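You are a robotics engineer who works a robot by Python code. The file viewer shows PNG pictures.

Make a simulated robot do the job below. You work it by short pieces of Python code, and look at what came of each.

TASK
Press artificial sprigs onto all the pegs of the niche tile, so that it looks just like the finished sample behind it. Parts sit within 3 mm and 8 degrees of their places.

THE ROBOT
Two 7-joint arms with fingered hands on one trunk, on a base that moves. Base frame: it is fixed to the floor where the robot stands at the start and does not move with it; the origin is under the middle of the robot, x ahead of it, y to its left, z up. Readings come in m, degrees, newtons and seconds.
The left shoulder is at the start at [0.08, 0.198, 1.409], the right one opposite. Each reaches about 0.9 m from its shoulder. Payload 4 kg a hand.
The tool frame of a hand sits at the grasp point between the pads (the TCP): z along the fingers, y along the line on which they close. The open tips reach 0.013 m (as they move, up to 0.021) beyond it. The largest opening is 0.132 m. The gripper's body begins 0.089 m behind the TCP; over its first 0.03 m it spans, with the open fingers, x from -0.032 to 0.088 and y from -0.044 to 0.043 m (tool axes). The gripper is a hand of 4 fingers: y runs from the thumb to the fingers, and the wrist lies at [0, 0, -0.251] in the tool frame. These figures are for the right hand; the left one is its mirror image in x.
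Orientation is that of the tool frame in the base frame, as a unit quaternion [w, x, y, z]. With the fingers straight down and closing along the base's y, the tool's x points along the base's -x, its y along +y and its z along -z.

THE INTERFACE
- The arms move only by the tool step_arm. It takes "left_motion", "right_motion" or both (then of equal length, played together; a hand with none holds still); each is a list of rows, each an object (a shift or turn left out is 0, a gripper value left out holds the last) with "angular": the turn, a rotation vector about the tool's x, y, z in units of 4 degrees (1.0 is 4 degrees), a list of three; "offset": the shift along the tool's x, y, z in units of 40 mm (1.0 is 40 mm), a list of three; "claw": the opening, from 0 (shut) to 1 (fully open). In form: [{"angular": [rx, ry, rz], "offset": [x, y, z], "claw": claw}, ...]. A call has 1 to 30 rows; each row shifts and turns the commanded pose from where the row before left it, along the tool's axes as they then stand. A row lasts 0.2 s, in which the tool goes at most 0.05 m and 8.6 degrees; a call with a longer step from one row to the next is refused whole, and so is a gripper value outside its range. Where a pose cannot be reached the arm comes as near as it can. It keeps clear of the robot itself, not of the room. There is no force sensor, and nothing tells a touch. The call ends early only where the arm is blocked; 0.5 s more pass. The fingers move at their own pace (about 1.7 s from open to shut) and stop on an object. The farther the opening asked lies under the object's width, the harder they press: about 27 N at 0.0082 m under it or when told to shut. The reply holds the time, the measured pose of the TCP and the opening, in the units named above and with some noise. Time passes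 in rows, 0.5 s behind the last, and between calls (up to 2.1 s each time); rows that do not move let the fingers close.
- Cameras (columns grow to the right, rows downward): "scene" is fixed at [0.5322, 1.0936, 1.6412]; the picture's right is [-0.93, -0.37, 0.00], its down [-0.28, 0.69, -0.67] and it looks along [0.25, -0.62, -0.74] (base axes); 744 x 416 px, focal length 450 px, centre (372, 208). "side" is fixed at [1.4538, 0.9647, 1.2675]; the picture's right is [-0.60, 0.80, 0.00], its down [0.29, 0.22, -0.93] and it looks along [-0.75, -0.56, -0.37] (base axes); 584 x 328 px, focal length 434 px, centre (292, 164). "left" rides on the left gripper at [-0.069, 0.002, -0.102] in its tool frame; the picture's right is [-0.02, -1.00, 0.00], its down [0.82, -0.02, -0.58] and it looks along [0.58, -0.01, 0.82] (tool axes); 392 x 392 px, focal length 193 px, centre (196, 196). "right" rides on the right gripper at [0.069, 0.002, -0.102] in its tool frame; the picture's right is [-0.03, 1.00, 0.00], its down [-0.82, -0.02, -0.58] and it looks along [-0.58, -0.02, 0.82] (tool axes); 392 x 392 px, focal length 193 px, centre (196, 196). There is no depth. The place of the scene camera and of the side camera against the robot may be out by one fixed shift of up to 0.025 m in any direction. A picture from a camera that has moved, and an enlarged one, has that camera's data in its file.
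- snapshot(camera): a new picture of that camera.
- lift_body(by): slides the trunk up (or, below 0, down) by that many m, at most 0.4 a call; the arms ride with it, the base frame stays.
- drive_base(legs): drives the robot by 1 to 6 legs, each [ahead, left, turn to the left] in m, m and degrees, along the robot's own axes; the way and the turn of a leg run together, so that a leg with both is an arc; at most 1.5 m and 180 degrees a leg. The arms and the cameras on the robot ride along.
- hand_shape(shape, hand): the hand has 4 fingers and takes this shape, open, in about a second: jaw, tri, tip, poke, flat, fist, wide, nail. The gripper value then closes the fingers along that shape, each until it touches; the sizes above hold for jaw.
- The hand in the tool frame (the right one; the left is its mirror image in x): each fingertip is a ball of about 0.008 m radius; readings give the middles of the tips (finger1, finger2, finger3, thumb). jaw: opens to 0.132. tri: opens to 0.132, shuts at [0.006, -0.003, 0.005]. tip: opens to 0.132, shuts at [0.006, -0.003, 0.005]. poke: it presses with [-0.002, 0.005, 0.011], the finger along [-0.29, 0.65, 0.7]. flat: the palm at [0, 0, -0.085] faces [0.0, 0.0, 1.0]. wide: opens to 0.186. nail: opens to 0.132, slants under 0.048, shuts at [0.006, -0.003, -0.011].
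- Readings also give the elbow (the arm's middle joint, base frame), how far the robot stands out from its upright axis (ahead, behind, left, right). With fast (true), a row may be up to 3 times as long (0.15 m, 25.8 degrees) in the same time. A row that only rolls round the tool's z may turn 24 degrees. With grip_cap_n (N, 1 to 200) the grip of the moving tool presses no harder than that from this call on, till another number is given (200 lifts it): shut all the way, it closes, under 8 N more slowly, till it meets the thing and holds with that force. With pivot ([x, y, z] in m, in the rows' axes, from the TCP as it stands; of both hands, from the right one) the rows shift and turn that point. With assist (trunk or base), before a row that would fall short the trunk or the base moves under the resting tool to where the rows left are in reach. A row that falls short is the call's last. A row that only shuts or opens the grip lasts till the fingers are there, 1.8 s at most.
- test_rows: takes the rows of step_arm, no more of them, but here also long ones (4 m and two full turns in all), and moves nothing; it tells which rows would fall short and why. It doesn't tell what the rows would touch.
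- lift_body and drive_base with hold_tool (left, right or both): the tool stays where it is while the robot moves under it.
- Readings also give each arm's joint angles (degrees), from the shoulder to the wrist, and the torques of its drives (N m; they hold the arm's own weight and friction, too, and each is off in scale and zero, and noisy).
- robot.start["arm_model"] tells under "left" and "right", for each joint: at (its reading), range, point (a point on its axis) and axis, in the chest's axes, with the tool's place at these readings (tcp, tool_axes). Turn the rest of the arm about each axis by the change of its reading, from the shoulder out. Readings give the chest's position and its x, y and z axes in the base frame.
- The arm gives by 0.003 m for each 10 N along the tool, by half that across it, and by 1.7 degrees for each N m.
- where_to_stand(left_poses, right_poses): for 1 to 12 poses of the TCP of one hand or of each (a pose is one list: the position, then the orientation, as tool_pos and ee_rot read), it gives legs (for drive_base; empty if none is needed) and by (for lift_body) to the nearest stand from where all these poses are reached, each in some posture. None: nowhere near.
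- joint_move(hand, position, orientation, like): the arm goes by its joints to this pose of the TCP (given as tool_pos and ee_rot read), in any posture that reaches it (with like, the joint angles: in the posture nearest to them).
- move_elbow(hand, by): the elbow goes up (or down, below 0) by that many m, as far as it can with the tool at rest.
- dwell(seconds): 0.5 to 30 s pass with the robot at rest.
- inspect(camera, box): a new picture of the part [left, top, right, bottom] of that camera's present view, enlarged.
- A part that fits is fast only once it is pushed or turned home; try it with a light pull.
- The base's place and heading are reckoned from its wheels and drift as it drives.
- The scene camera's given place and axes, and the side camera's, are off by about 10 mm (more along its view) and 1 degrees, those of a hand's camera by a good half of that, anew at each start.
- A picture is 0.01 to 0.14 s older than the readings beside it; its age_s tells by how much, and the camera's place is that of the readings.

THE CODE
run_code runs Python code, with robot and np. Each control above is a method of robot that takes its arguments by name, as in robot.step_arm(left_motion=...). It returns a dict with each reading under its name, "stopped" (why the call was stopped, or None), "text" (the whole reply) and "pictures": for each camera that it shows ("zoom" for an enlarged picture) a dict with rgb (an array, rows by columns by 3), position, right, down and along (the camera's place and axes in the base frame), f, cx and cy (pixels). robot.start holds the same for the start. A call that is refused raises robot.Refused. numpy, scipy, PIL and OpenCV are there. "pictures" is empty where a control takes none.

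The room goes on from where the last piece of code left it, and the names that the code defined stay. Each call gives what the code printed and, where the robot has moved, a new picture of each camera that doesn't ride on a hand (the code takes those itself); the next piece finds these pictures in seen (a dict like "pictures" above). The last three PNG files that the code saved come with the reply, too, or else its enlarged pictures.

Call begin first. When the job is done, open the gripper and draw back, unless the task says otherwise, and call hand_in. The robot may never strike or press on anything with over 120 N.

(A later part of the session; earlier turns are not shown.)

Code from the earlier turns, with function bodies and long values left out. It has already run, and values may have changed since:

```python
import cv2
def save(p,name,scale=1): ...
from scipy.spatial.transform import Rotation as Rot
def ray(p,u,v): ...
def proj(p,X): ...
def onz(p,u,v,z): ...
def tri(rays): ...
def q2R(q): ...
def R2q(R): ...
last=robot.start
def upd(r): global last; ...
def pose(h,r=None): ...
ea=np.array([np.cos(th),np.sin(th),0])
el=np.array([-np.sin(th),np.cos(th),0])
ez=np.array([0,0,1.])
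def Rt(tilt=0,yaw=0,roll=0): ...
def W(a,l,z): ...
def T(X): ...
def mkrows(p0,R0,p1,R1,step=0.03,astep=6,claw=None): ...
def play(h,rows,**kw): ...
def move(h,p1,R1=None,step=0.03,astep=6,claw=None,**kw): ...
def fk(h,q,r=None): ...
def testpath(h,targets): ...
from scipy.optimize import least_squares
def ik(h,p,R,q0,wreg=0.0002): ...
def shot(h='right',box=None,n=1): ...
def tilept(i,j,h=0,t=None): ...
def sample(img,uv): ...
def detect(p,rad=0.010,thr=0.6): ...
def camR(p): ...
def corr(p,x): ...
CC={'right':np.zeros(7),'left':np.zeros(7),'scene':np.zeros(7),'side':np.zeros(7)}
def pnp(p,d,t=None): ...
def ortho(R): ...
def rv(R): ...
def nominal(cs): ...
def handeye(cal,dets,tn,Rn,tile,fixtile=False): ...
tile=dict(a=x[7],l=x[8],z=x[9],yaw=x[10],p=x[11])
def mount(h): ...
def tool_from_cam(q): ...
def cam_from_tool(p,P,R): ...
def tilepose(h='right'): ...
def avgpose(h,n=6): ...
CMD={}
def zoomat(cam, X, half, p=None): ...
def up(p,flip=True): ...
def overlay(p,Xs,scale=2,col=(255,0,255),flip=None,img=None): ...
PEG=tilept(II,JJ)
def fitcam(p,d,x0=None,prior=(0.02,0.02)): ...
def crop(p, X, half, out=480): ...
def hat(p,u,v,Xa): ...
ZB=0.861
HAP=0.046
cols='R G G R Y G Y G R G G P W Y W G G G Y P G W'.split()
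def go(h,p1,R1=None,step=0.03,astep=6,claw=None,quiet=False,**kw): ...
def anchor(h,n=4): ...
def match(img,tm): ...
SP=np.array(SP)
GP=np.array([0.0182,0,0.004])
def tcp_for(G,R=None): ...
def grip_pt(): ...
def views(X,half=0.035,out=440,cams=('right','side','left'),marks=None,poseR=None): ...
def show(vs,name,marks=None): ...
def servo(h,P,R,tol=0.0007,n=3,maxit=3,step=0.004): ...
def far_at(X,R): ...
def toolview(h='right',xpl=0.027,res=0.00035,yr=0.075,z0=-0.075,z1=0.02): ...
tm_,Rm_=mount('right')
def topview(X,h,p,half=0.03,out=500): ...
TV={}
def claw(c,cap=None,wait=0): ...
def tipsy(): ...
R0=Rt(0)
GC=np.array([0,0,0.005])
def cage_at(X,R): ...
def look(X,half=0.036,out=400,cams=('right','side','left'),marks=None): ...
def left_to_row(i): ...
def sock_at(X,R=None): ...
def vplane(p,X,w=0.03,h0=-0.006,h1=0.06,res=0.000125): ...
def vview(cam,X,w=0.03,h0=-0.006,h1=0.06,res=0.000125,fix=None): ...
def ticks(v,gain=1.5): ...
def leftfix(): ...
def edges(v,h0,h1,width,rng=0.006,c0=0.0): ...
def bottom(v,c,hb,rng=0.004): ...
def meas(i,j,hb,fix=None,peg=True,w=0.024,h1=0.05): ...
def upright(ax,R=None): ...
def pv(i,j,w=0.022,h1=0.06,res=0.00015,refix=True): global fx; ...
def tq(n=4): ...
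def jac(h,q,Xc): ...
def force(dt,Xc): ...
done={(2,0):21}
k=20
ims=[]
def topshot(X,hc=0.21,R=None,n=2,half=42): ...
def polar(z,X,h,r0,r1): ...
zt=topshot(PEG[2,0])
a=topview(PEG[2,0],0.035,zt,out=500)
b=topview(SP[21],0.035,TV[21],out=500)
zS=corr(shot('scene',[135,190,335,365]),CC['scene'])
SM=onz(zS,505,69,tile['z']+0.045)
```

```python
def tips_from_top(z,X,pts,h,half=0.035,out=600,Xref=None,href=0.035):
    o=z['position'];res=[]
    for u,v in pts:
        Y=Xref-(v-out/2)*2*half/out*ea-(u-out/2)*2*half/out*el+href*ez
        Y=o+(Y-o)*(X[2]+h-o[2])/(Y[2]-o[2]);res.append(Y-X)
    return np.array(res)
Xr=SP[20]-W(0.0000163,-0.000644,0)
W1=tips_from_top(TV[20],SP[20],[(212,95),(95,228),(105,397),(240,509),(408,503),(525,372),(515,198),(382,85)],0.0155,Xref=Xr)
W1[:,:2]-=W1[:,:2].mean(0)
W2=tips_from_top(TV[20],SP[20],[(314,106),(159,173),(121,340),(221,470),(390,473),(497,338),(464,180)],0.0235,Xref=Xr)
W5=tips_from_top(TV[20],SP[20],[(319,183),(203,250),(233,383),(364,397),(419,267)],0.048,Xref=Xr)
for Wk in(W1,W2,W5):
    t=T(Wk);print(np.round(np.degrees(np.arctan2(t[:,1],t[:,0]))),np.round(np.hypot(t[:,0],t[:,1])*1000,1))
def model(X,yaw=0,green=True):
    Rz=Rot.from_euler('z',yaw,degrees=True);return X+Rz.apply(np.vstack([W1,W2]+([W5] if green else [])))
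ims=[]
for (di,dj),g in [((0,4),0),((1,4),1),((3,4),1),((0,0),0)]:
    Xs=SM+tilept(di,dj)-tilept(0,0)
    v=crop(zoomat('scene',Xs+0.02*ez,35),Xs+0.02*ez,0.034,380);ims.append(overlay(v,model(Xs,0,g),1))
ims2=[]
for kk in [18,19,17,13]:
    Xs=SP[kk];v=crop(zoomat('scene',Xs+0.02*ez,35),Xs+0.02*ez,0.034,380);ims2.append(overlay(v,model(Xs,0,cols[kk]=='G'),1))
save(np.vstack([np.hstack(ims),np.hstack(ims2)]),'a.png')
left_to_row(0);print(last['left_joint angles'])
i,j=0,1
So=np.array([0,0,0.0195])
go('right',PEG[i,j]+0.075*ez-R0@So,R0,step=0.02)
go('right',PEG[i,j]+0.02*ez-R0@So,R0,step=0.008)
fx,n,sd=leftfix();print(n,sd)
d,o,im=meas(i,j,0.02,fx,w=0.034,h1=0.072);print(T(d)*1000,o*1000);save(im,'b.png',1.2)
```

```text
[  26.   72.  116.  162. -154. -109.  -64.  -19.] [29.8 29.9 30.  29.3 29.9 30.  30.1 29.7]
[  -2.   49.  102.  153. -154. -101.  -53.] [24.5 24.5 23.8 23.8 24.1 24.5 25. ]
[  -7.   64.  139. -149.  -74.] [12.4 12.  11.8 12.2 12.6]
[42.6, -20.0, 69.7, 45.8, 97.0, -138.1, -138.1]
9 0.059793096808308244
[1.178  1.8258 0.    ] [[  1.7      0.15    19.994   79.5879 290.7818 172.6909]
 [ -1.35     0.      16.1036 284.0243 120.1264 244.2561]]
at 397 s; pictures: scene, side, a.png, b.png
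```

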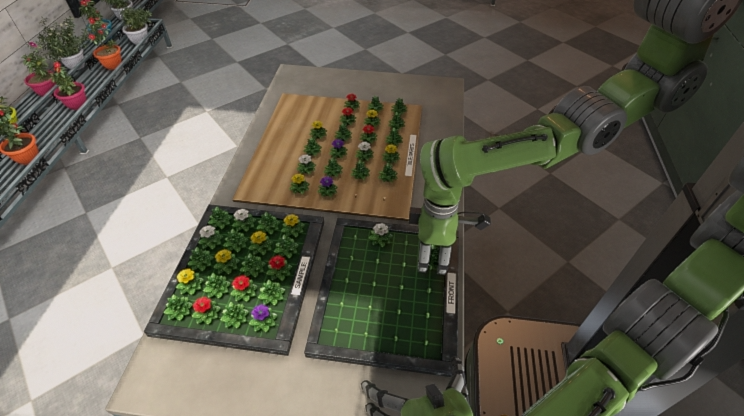

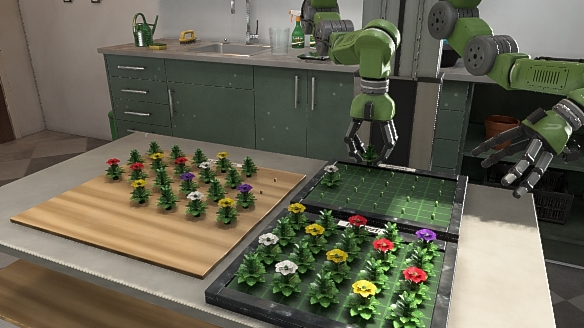

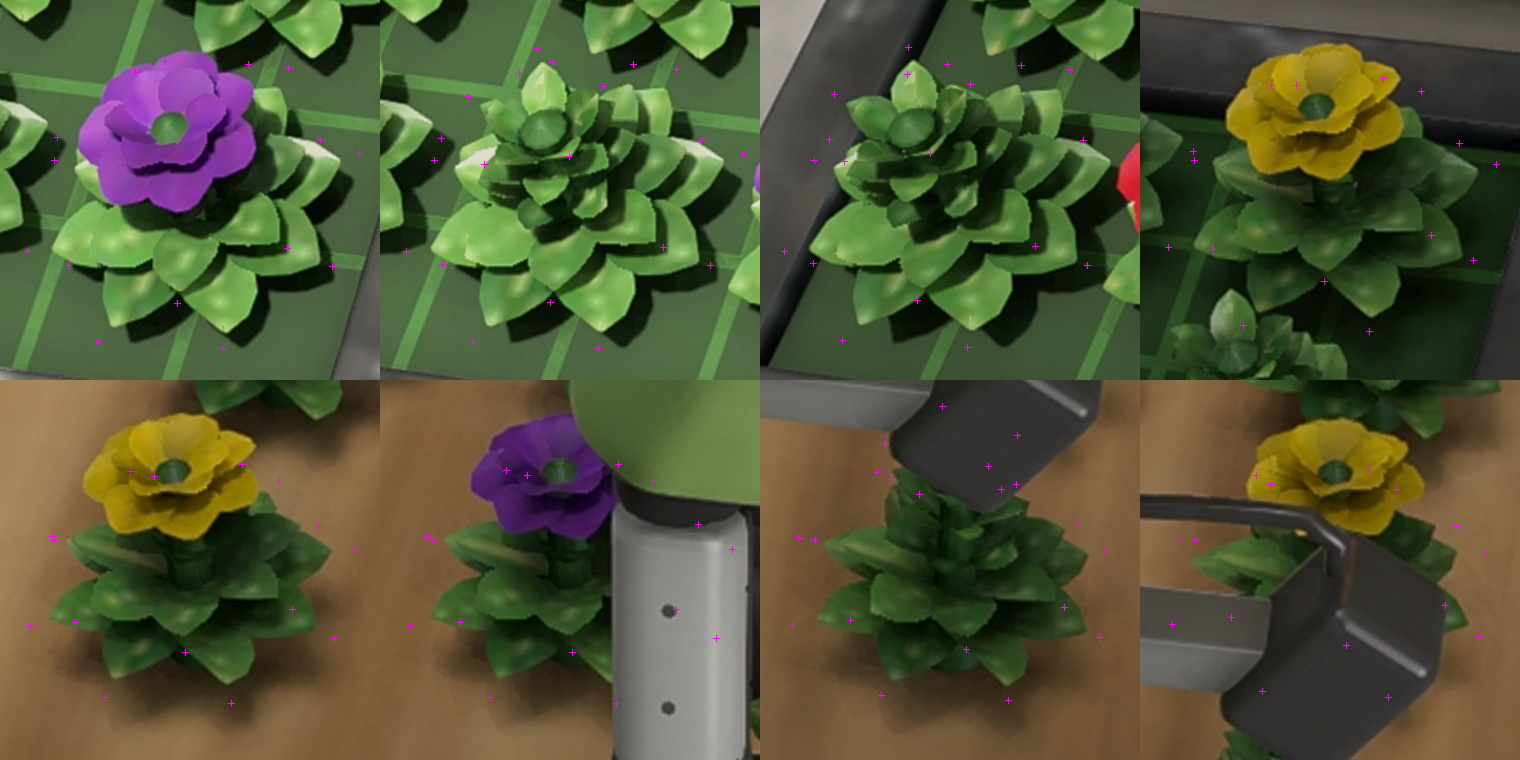

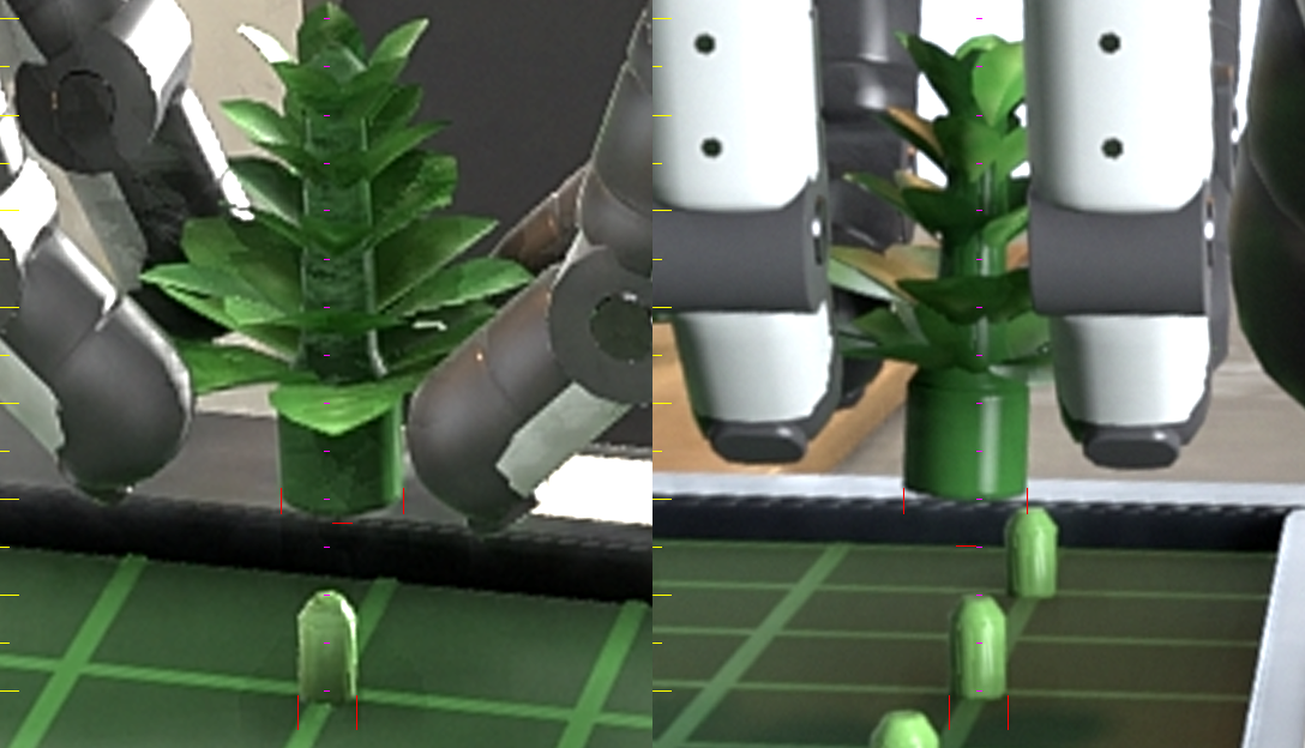

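```python
for Wk in (W1,W2,W5): Wk[:,:2]*=0.06/0.07
for Wk in (W2,W5): Wk[:,:2]-=Wk[:,:2].mean(0)
P_,R_=avgpose('right',3);CMD['right']=(P_,R_)
Sw=PEG[i,j]+d+0.0208*ez
def rview(X,pose_,half=0.034,out=600):
    return views(X,half,out=out,cams=('right',),poseR=pose_)[0]
v=rview(Sw+0.026*ez,(P_,R_),out=800)
save(overlay(v,np.vstack([model(Sw,-16),Sw+HAP*ez]),1,img=np.clip(v['rgb']*1.5,0,255).astype(np.uint8)),'a.png')
```

```text
at 399 s; pictures: scene, side, a.png
```

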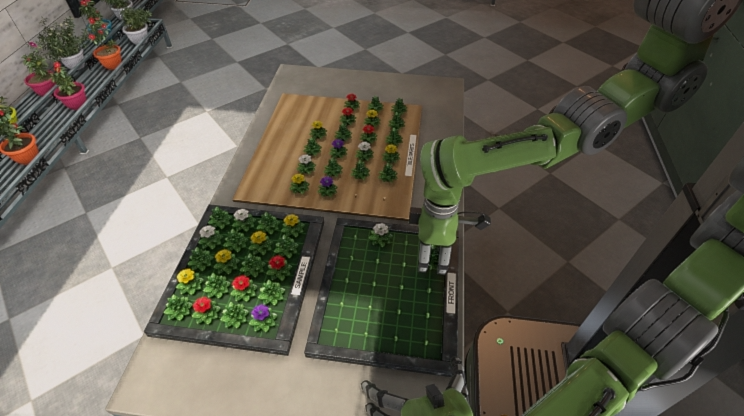

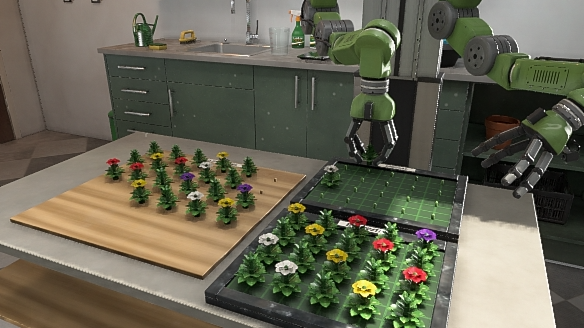

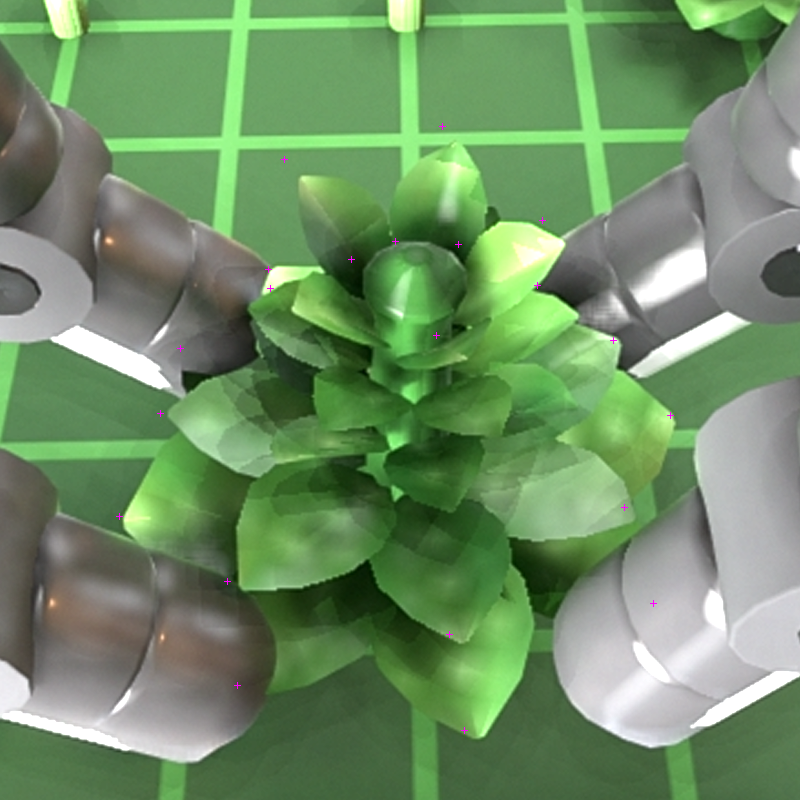

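```python
MP=np.vstack([W1,W2,W5,HAP*ez])
obs=[(123,518),(479,738),(674,425),(168,413),(240,590),(462,642),(635,517),(621,345),(454,142),(300,177),(565,242),(293,306),(413,262)]
pr=proj(v,Sw+Rot.from_euler('z',-16,degrees=True).apply(MP))
idx=[int(np.argmin(np.linalg.norm(pr+(12,12)-o_,axis=1))) for o_ in obs[:8]]+[15,16,19,17,20];print(idx)
def f(x): return np.r_[(proj(v,Sw+x[:3]+Rot.from_rotvec(x[3:]).apply(MP[idx]))-np.array(obs)).ravel()/3,x[:3]/0.0006]
s=least_squares(f,[0,0,0,0,0,-.28],x_scale=.001,loss='soft_l1');print(T(s.x[:3])*1000,np.degrees(T(s.x[3:])),np.round(s.fun[:-3]*3).reshape(-1,2).tolist())
Rs=Rot.from_rotvec(s.x[3:]).as_matrix();print('axis',np.degrees(T(Rs@ez)))
So=R_.T@(Sw-P_);Rp=Rs.T@R_;print(So*1000)
go('right',PEG[i,j]+0.02*ez-Rp@So,Rp,step=0.003,astep=3)
fx,n,sd=leftfix()
d,o,im=meas(i,j,0.02,fx,w=0.034,h1=0.072);print(T(d)*1000,o*1000);save(im,'b.png',1.2)
```

```text
[2, 4, 6, 10, 11, 12, 13, 14, 15, 16, 19, 17, 20]
[ 0.4927 -0.1472 -0.3307] [  1.7727  -2.1272 -15.3951] [[2.0, 2.0], [-5.0, -0.0], [-0.0, -6.0], [0.0, 6.0], [-1.0, 1.0], [-1.0, 4.0], [-1.0, -0.0], [-0.0, 1.0], [7.0, -2.0], [2.0, -4.0], [-2.0, -2.0], [-1.0, 3.0], [2.0, -3.0]]
axis [-2.3376 -1.4668 57.2293]
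[-0.8568  0.6301 18.5763]
[ 0.753  -0.5083  0.    ] [[ -0.5      0.15    19.994  125.1144 295.595  151.3367]
 [ -0.7      0.      16.1026 266.3943 123.8335 248.5309]]
at 400 s; pictures: scene, side, b.png
```

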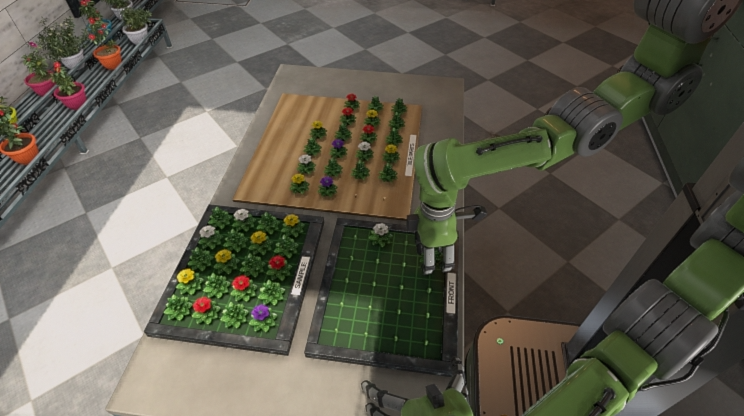

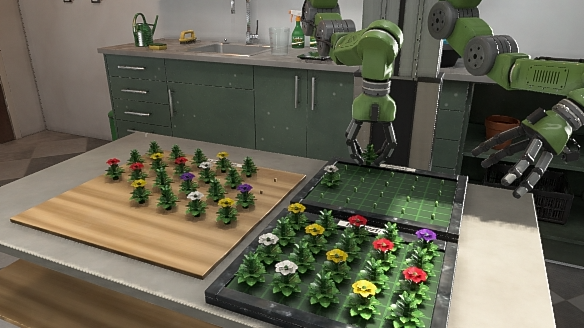

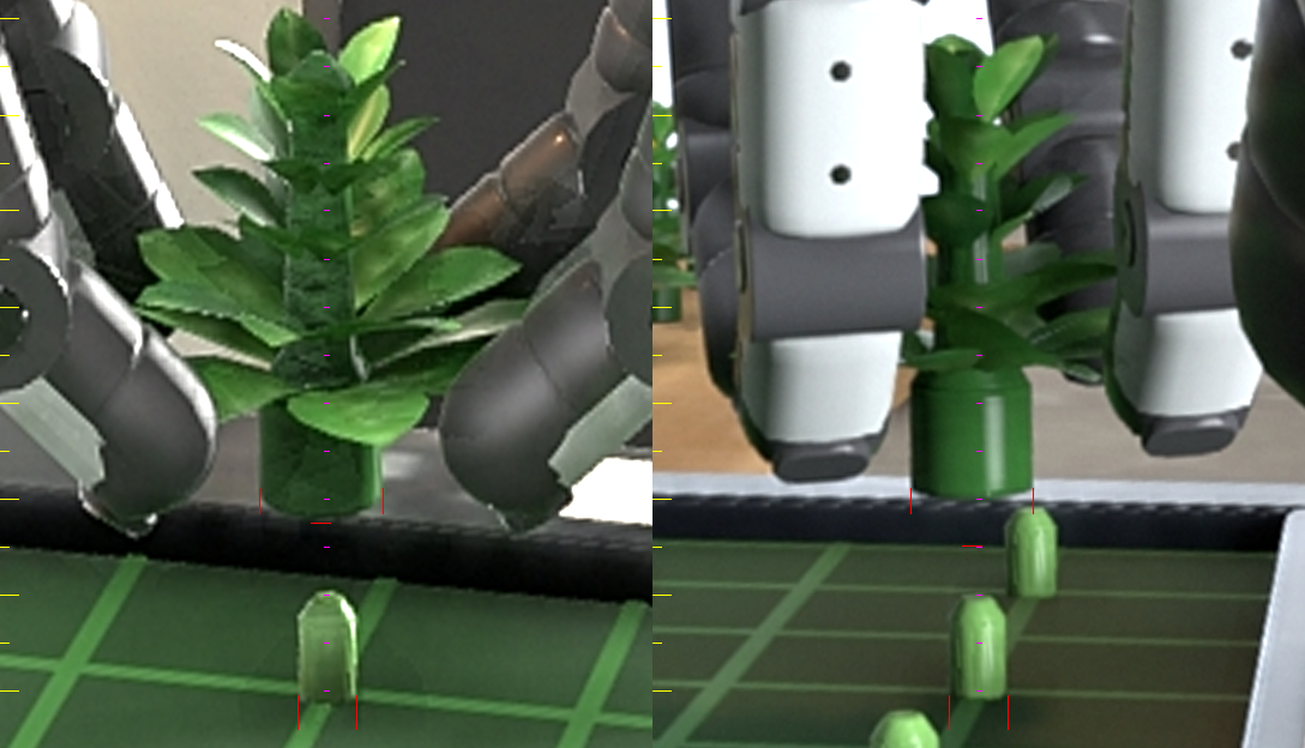

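```python
go('right',CMD['right'][0]-d-0.007*ez,Rp,step=0.002)
d,o,im=meas(i,j,0.0138,fx);print(T(d)*1000,o*1000)
ims=[]
base=CMD['right'][0]-d
go('right',base-0.002*ez,Rp,step=0.001)
t0=tq(2)
for dz in [0.008,0.012,0.0155]:
    go('right',base-dz*ez,Rp,step=0.0015);t=tq(2);print(dz,T(force(t-t0,PEG[i,j])),tipsy());pv(i,j)
claw(0.29,None,0.5);pv(i,j);print(tipsy())
go('right',CMD['right'][0]+0.06*ez,Rp,step=0.008);pv(i,j)
save(np.hstack(ims),'a.png')
zt=topshot(PEG[i,j],0.19)
save(np.hstack([topview(PEG[i,j],0.035,zt,out=500),topview(SP[20],0.035,TV[20],out=500)]),'b.png')
```

```text
[-0.3646 -0.3816  0.    ] [[ -0.15     0.15    12.9179 410.928  316.8487 306.6119]
 [  0.4      0.      10.7108 171.6573 127.3339 125.1757]]
0.008 [ 0.0495 -0.0754 -0.2361] (array([ 20.1,  19.2, -19.4, -20.7]), array([4.6, 4.9, 4.7, 5.3]), 24.6)
0.012 [-0.6041 -0.3271 -0.2804] (array([ 20.1,  19.2, -19.4, -19.7]), array([4.6, 4.9, 4.7, 6. ]), 25.0)
0.0155 [-1.887  -0.8325  3.0899] (array([ 20.1,  19.2, -17. , -19.7]), array([4.6, 4.9, 4.7, 5.4]), 25.1)
(array([ 27.5,  27. , -27.3, -27.3]), array([5.2, 4.8, 4.9, 4.7]), 38.7)
at 415 s; pictures: scene, side, a.png, b.png
```

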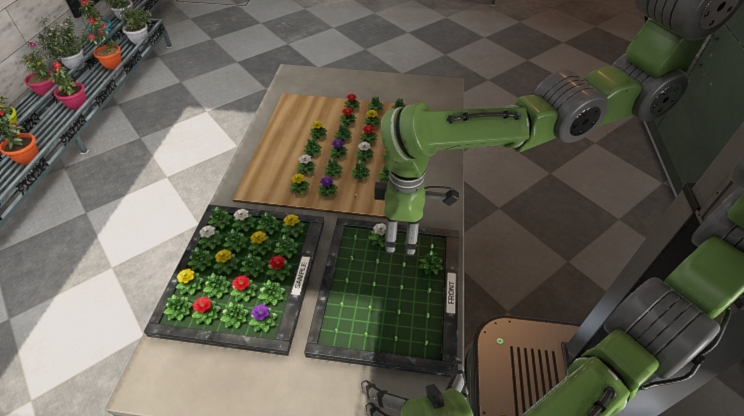

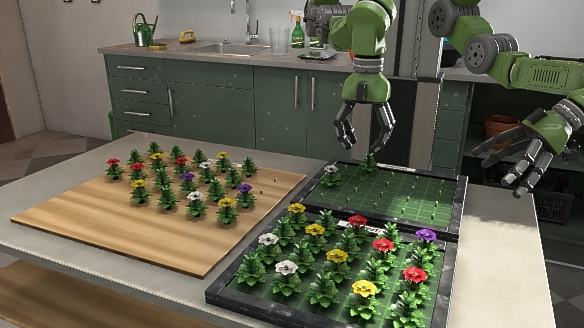

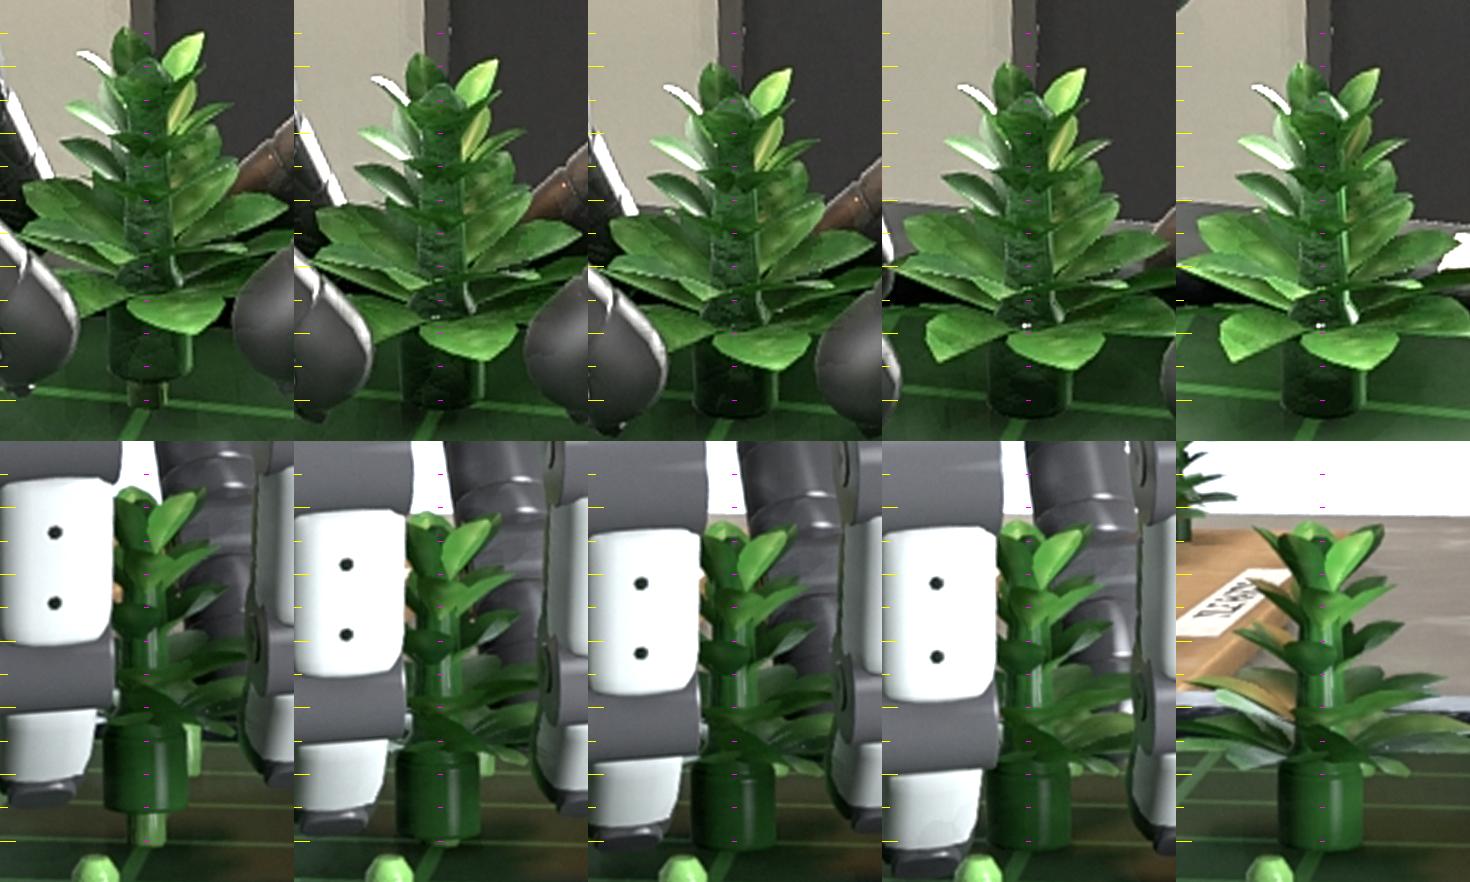

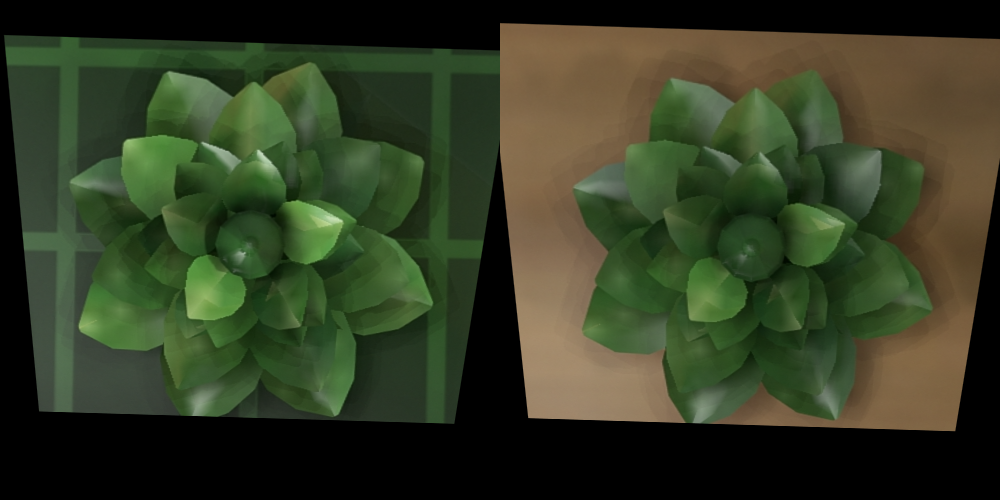

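```python
def feat(im):
    I=np.log(im.astype(np.float32).max(2)+10);I=cv2.GaussianBlur(I,(0,0),1.2)
    g=np.hypot(cv2.Sobel(I,cv2.CV_32F,1,0),cv2.Sobel(I,cv2.CV_32F,0,1));return cv2.GaussianBlur(np.minimum(g,0.35),(0,0),1.2)
N_=300
def ref_of(kk):
    return feat(topview(SP[kk],0.035,TV[kk],out=N_))
SP[20]=Xr+(SP[20]-Xr)*6/7;SP[21]=SP[21]-W(0.0014826,-0.0025575,0)/7
REF={'G':ref_of(20),'F':ref_of(21)}
yy,xx=np.mgrid[:N_,:N_];MASK=(np.hypot(yy-N_/2+.5,xx-N_/2+.5)<0.019/0.06*N_).astype(np.float32)
def topfit(z,X,kind,rng=40):
    im=topview(X,0.035,z,out=N_);F=feat(im);best=None;c=(N_/2-.5,N_/2-.5);m=int(0.019/0.06*N_)+1;sl=slice(N_//2-m,N_//2+m)
    def sc(a):
        t=cv2.warpAffine(REF[kind],cv2.getRotationMatrix2D(c,a,1),(N_,N_))[sl,sl]
        r=cv2.matchTemplate(F,t,cv2.TM_CCOEFF_NORMED,mask=MASK[sl,sl]);r[~np.isfinite(r)]=0;y,x=np.unravel_index(r.argmax(),r.shape)
        return r[y,x],a,x-(N_//2-m),y-(N_//2-m)
    b=max(sc(a) for a in np.arange(-rng,rng+1,3.));b=max(sc(a) for a in b[1]+np.arange(-2,2.1,0.5))
    Y=X-b[3]*0.06/N_*ea-b[2]*0.06/N_*el+0.035*ez
    return Y-0.035*ez,b[1],b[0],im
print([ (T(r[0]-PEG[i,j])*1000,r[1],r[2]) for r in [topfit(zt,PEG[i,j],'G')]])
def press(i,j,F=17,R=None):
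    R=R0 if R is None else R
    top=PEG[i,j]+0.048*ez
    go('right',tcp_for(PEG[i,j]+0.075*ez,R),R,step=0.02,claw=0,grip_cap_n=15);claw(0,15)
    go('right',tcp_for(PEG[i,j]+0.064*ez,R),R,step=0.005)
    P_,R_=servo('right',tcp_for(PEG[i,j]+0.064*ez,R),R,tol=0.001,n=2,maxit=2);CMD['right']=(P_,R_)
    b=P_.copy();t0=tq(3);log=[]
    for dz in [0.008,0.012,0.015,0.018,0.021,0.024,0.027]:
        go('right',b-dz*ez,R_,step=0.0015,quiet=True);f_=T(force(tq(2)-t0,top));p_,r_=pose('right')
        log.append((round(T(p_+r_@GP-PEG[i,j])[2]*1000,1),round(f_[2],1)))
        if f_[2]>F or log[-1][0]<47: break
    print('press',log,np.round(f_,1),tipsy()[0])
    pv(i,j)
    go('right',b+0.015*ez,R_,step=0.005,quiet=True);anchor('right',1)
    return log
ims=[]
press(i,j);pv(i,j)
save(np.hstack(ims),'a.png')
```

```text
[(array([0.4, 0.2, 0. ]), np.float64(0.0), np.float32(0.737953))]
press [(np.float64(55.8), np.float64(3.8)), (np.float64(55.5), np.float64(9.6)), (np.float64(55.5), np.float64(15.3)), (np.float64(55.3), np.float64(20.4))] [-1.7 -2.  20.4] [ 5.   5.6 -4.4 -5.5]
at 433 s; pictures: scene, side, a.png
```

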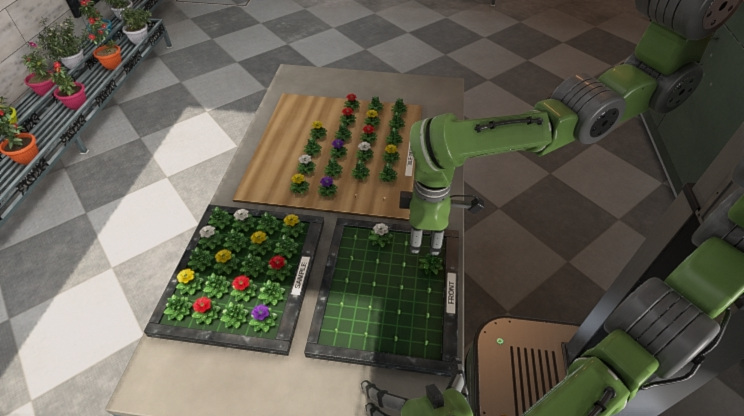

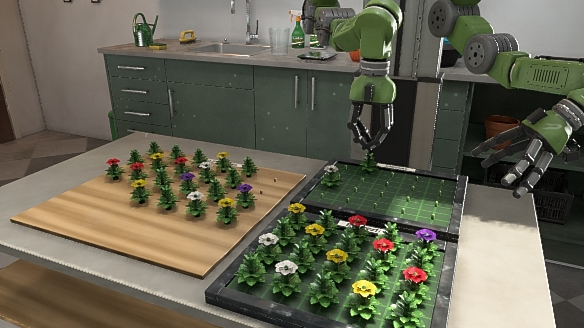

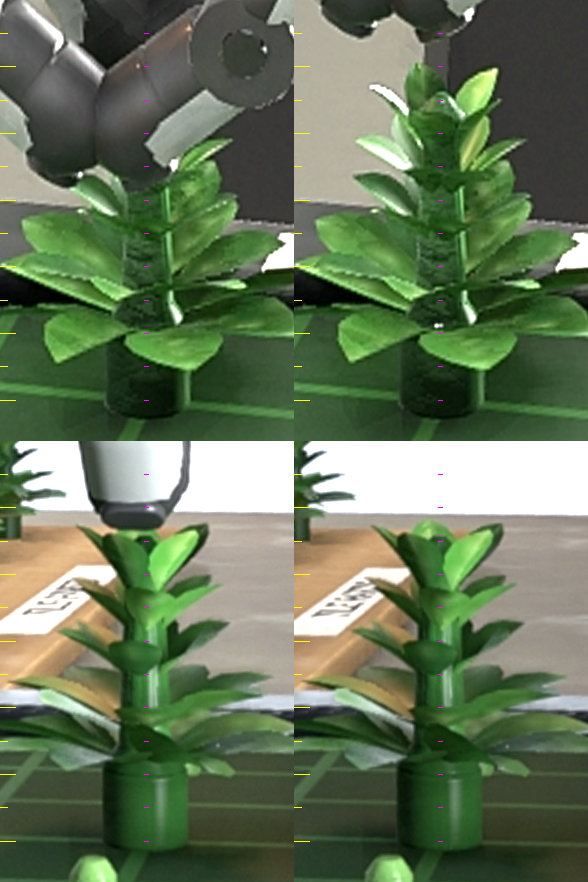

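```python
done[(0,1)]=20
def tilecheck():
    z=corr(shot('side',[290,145,470,246]),CC['side']);d=detect(z,rad=0.004,thr=0.5)
    e=d[:,2:4]-proj(z,tilept(d[:,0],d[:,1]));return len(d),np.round(np.median(e,0),2),np.round(np.percentile(abs(e),80,axis=0),2)
print(tilecheck())
left_to_row(2)
i,j=2,0;ims=[]
zt=topshot(PEG[i,j],0.19);r_=topfit(zt,PEG[i,j],'F');print(T(r_[0]-PEG[i,j])*1000,r_[1:3])
Rg=Rt(0,r_[1]+15.4)
HG=0.0146
go('right',cage_at(PEG[i,j]+0.07*ez,Rg),Rg,step=0.02,claw=0.33);claw(0.33)
go('right',cage_at(PEG[i,j]+0.025*ez,Rg),Rg,step=0.008)
go('right',cage_at(PEG[i,j]+HG*ez,Rg),Rg,step=0.004)
P_,R_=servo('right',cage_at(PEG[i,j]+HG*ez,Rg),Rg,n=2,maxit=2);CMD['right']=(P_,R_);b=P_.copy()
t0=tq(4);claw(0,2,1.5);claw(0,8,0.5);print(tipsy(),T(force(tq(3)-t0,PEG[i,j])));pv(i,j)
for dz in [0.002,0.004,0.006,0.008]:
    go('right',b+dz*ez,R_,step=0.001,quiet=True);f_=T(force(tq(3)-t0,PEG[i,j]));P2,R2=avgpose('right',1)
    tc=tilecheck();print(dz,T(P2-b)*1000,f_,tipsy()[0],tc);pv(i,j)
    if (P2-b)[2]>0.0035 or abs(tc[1]).max()>1 or f_[2]<-12: break
save(np.hstack(ims),'a.png')
```

```text
(36, array([-0.01,  0.14]), array([0.33, 0.22]))
[1.8 0.4 0. ] (np.float64(-13.5), np.float32(0.82983756))
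(array([ 21.2,  20.8, -19. , -19.6]), array([5.9, 5.2, 5.6, 4. ]), 23.2) [-0.0072  0.3654 -1.0713]
0.002 [-0.2334  0.0576  0.0812] [ 1.8185  0.7758 -2.9463] [ 19.4  21.  -18.1 -18. ] (34, array([0.02, 0.1 ]), array([0.4 , 0.25]))
0.004 [ 0.4086 -0.5408  0.9561] [ 1.5051  0.8675 -7.2871] [ 19.4  20.5 -17.3 -18. ] (35, array([0.01, 0.1 ]), array([0.35, 0.26]))
0.006 [-2.1146 -0.6725  6.3125] [ 0.4801  0.1597 -0.2354] [ 19.7  20.5 -18.4 -18.3] (36, array([0.02, 0.1 ]), array([0.34, 0.22]))
at 459 s; pictures: scene, side, a.png
```

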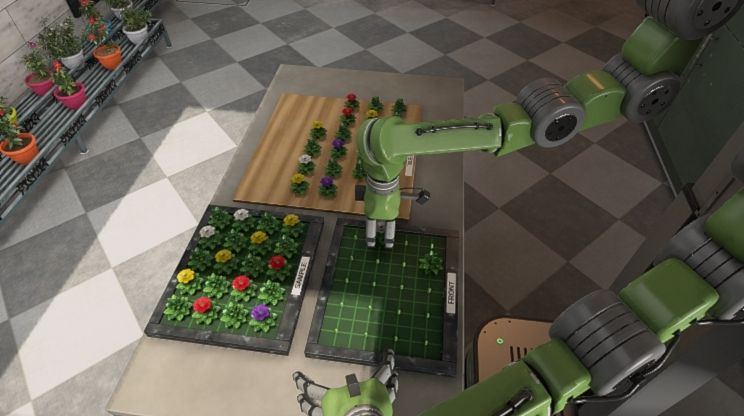

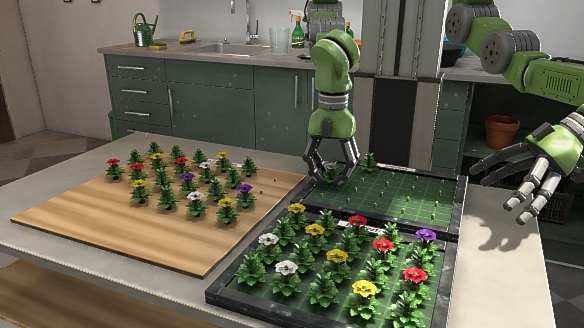

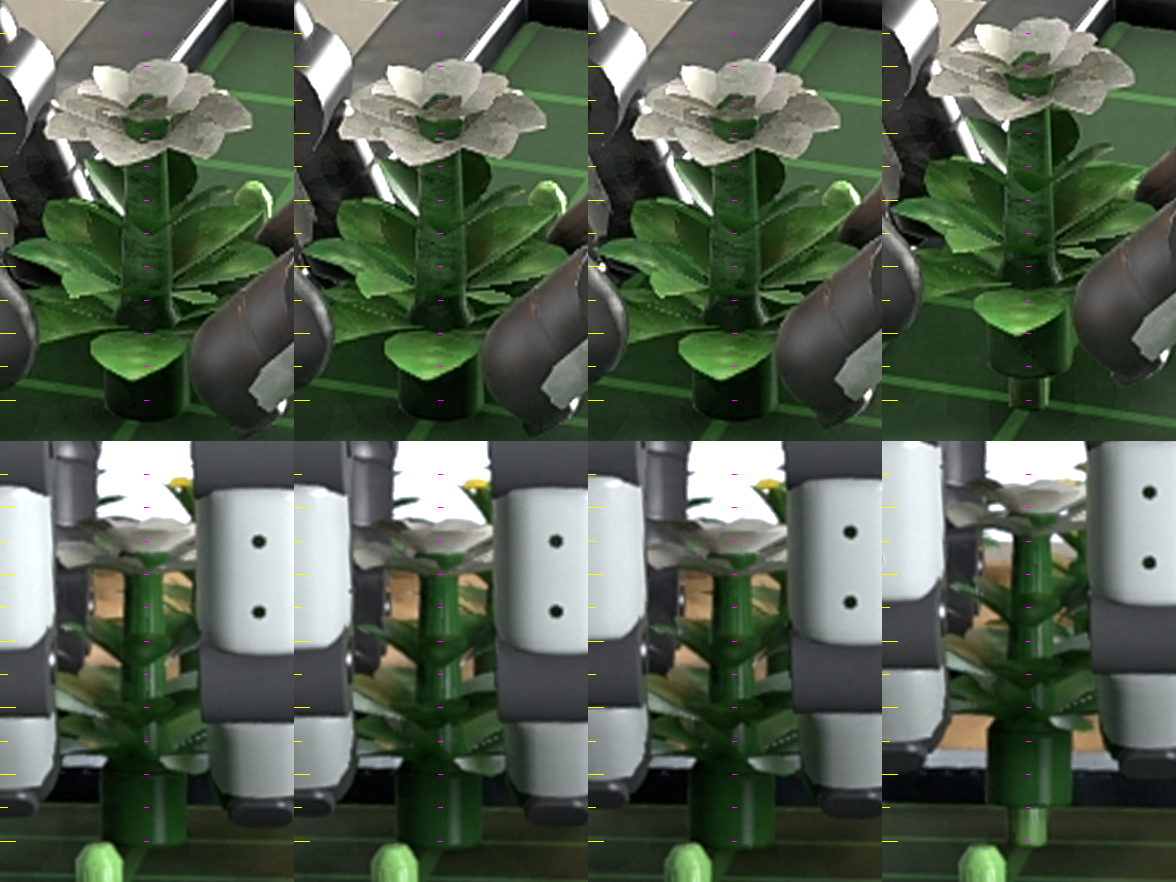

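```python
ims=[]
p0,Rc=CMD['right'];Rq=Rot.from_euler('z',12,degrees=True).as_matrix()
go('right',p0,Rq@Rc,astep=2);pv(i,j)
go('right',p0-0.0075*ez,Rq@Rc,step=0.0015);pv(i,j)
claw(0.31,None,0.5)
go('right',CMD['right'][0]+0.06*ez,step=0.008);pv(i,j)
zt=topshot(PEG[i,j],0.19);r_=topfit(zt,PEG[i,j],'F');print(T(r_[0]-PEG[i,j])*1000,r_[1:3])
if abs(r_[1])<3.5: press(i,j);pv(i,j)
save(np.hstack(ims),'a.png')
```

```text
[1. 0. 0.] (np.float64(-1.0), np.float32(0.9170169))
press [(np.float64(56.7), np.float64(0.1)), (np.float64(56.1), np.float64(8.4)), (np.float64(56.1), np.float64(12.5)), (np.float64(54.8), np.float64(18.6))] [-2.1 -1.  18.6] [ 6.3  4.5 -5.3 -3.6]
at 483 s; pictures: scene, side, a.png
```

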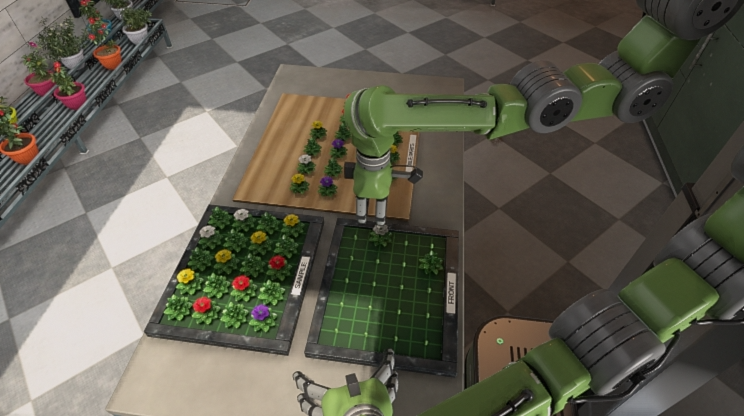

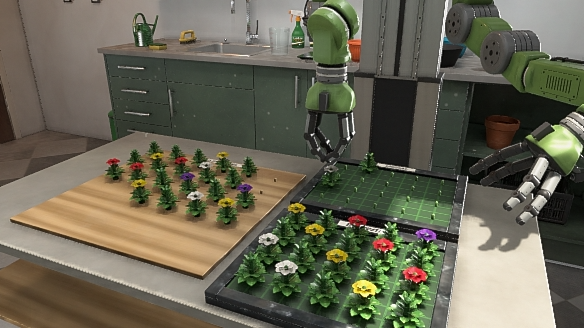

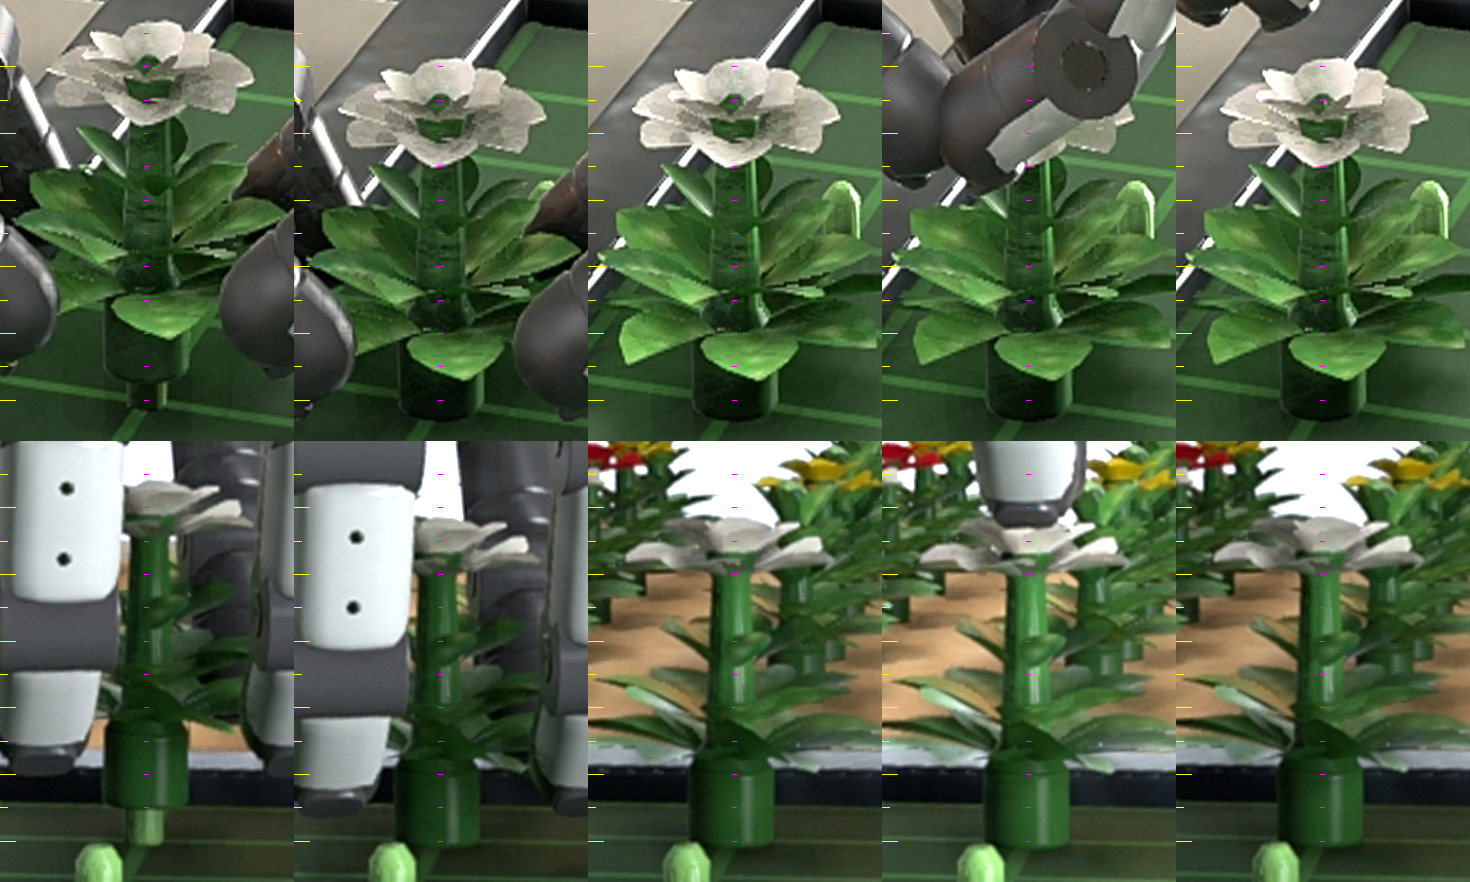

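```python
HOV={}
def hover(k,R,h=0.070):
    X=SP[k]
    p0=CMD['right'][0]
    tgt=cage_at(X+0.105*ez,R)
    if p0[2]<tgt[2]-0.02: go('right',np.r_[p0[:2],tgt[2]-0.01],step=0.015)
    go('right',tgt,R,step=0.03,claw=0.33,quiet=True);claw(0.33)
    anchor('right',1)
    go('right',cage_at(X+h*ez,R),R,step=0.012)
    P_,R_=avgpose('right',3);CMD['right']=(P_,R_)
    return rview(X+0.03*ez,(P_,R_),half=0.036,out=360)
def hovfit(v,k):
    kind='G' if cols[k]=='G' else 'F'
    F=feat(v['rgb']);t=HOV[kind][90:290,100:260]
    r=cv2.matchTemplate(F,t,cv2.TM_CCOEFF_NORMED);y,x=np.unravel_index(r.argmax(),r.shape)
    X=onz(v,180+x-100,180+y-90,ZB+0.03);X[2]=ZB
    return X,r[y,x]
def grip(k,R,low):
    h=HG if low else 0.0415
    X=SP[k]
    go('right',cage_at(X+(h+0.010)*ez,R),R,step=0.008)
    go('right',cage_at(X+h*ez,R),R,step=0.004)
    P_,R_=servo('right',cage_at(X+h*ez,R),R,tol=0.0008,n=2,maxit=3);CMD['right']=(P_,R_)
    pre=rview(X+0.028*ez,(P_,R_),half=0.036,out=360)
    claw(0,2,1.5);claw(0,6 if low else 8,1.0);ty=tipsy()
    go('right',P_+0.014*ez,R_,step=0.002)
    P2,R2=avgpose('right',1);post=rview(X+0.042*ez,(P_+0.014*ez,R_),half=0.036,out=360)
    go('right',P_+(0.085 if low else 0.06)*ez,R_,step=0.012)
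    print('grip',k,cols[k],np.round(T(P_+R_@GC-X)*1000,1),ty[0],tipsy()[0])
    return dict(k=k,pre=pre,post=post,So=R_.T@(X-P_)+np.array([0,0,0 if low else -0.001]),R=R_,low=low)
k=13
zt=topshot(SP[k],0.185);r_=topfit(zt,SP[k],'F');print(T(r_[0]-SP[k])*1000,r_[1:3]);SP[k]=r_[0]-0.0005*ea;y0=r_[1]
v=hover(k,R0);HOV['F13']=feat(v['rgb'])
g=grip(k,R0,False)
left_to_row(0)
i,j=0,0
Rp=Rt(0,-y0);So=g['So']
go('right',PEG[i,j]+0.07*ez-Rp@So,Rp,step=0.025)
go('right',PEG[i,j]+0.046*ez-Rp@So,Rp,step=0.008)
fx,n,sd=leftfix();print(n,sd)
d,o,im=meas(i,j,0.046,fx,peg=False,w=0.03,h1=0.095);print(T(d)*1000,o*1000);save(im,'b.png')
save(np.hstack([overlay(v,[SP[k]+HAP*ez],1),g['pre']['rgb'],g['post']['rgb']]),'a.png')
```

```text
[0.2 0.4 0. ] (np.float64(7.0), np.float32(0.89579374))
grip 13 Y [-0.7 -0.9 42.1] [ 6.7  7.8 -4.2 -5. ] [ 6.7  7.8 -4.2 -5. ]
10 0.07083623238657524
[-0.7265  0.2727  0.    ] [[  0.45     0.      44.6348 124.6268   0.     264.9121]
 [  0.7      0.      44.4683 367.971    0.     171.6647]]
at 514 s; pictures: scene, side, b.png, a.png
```

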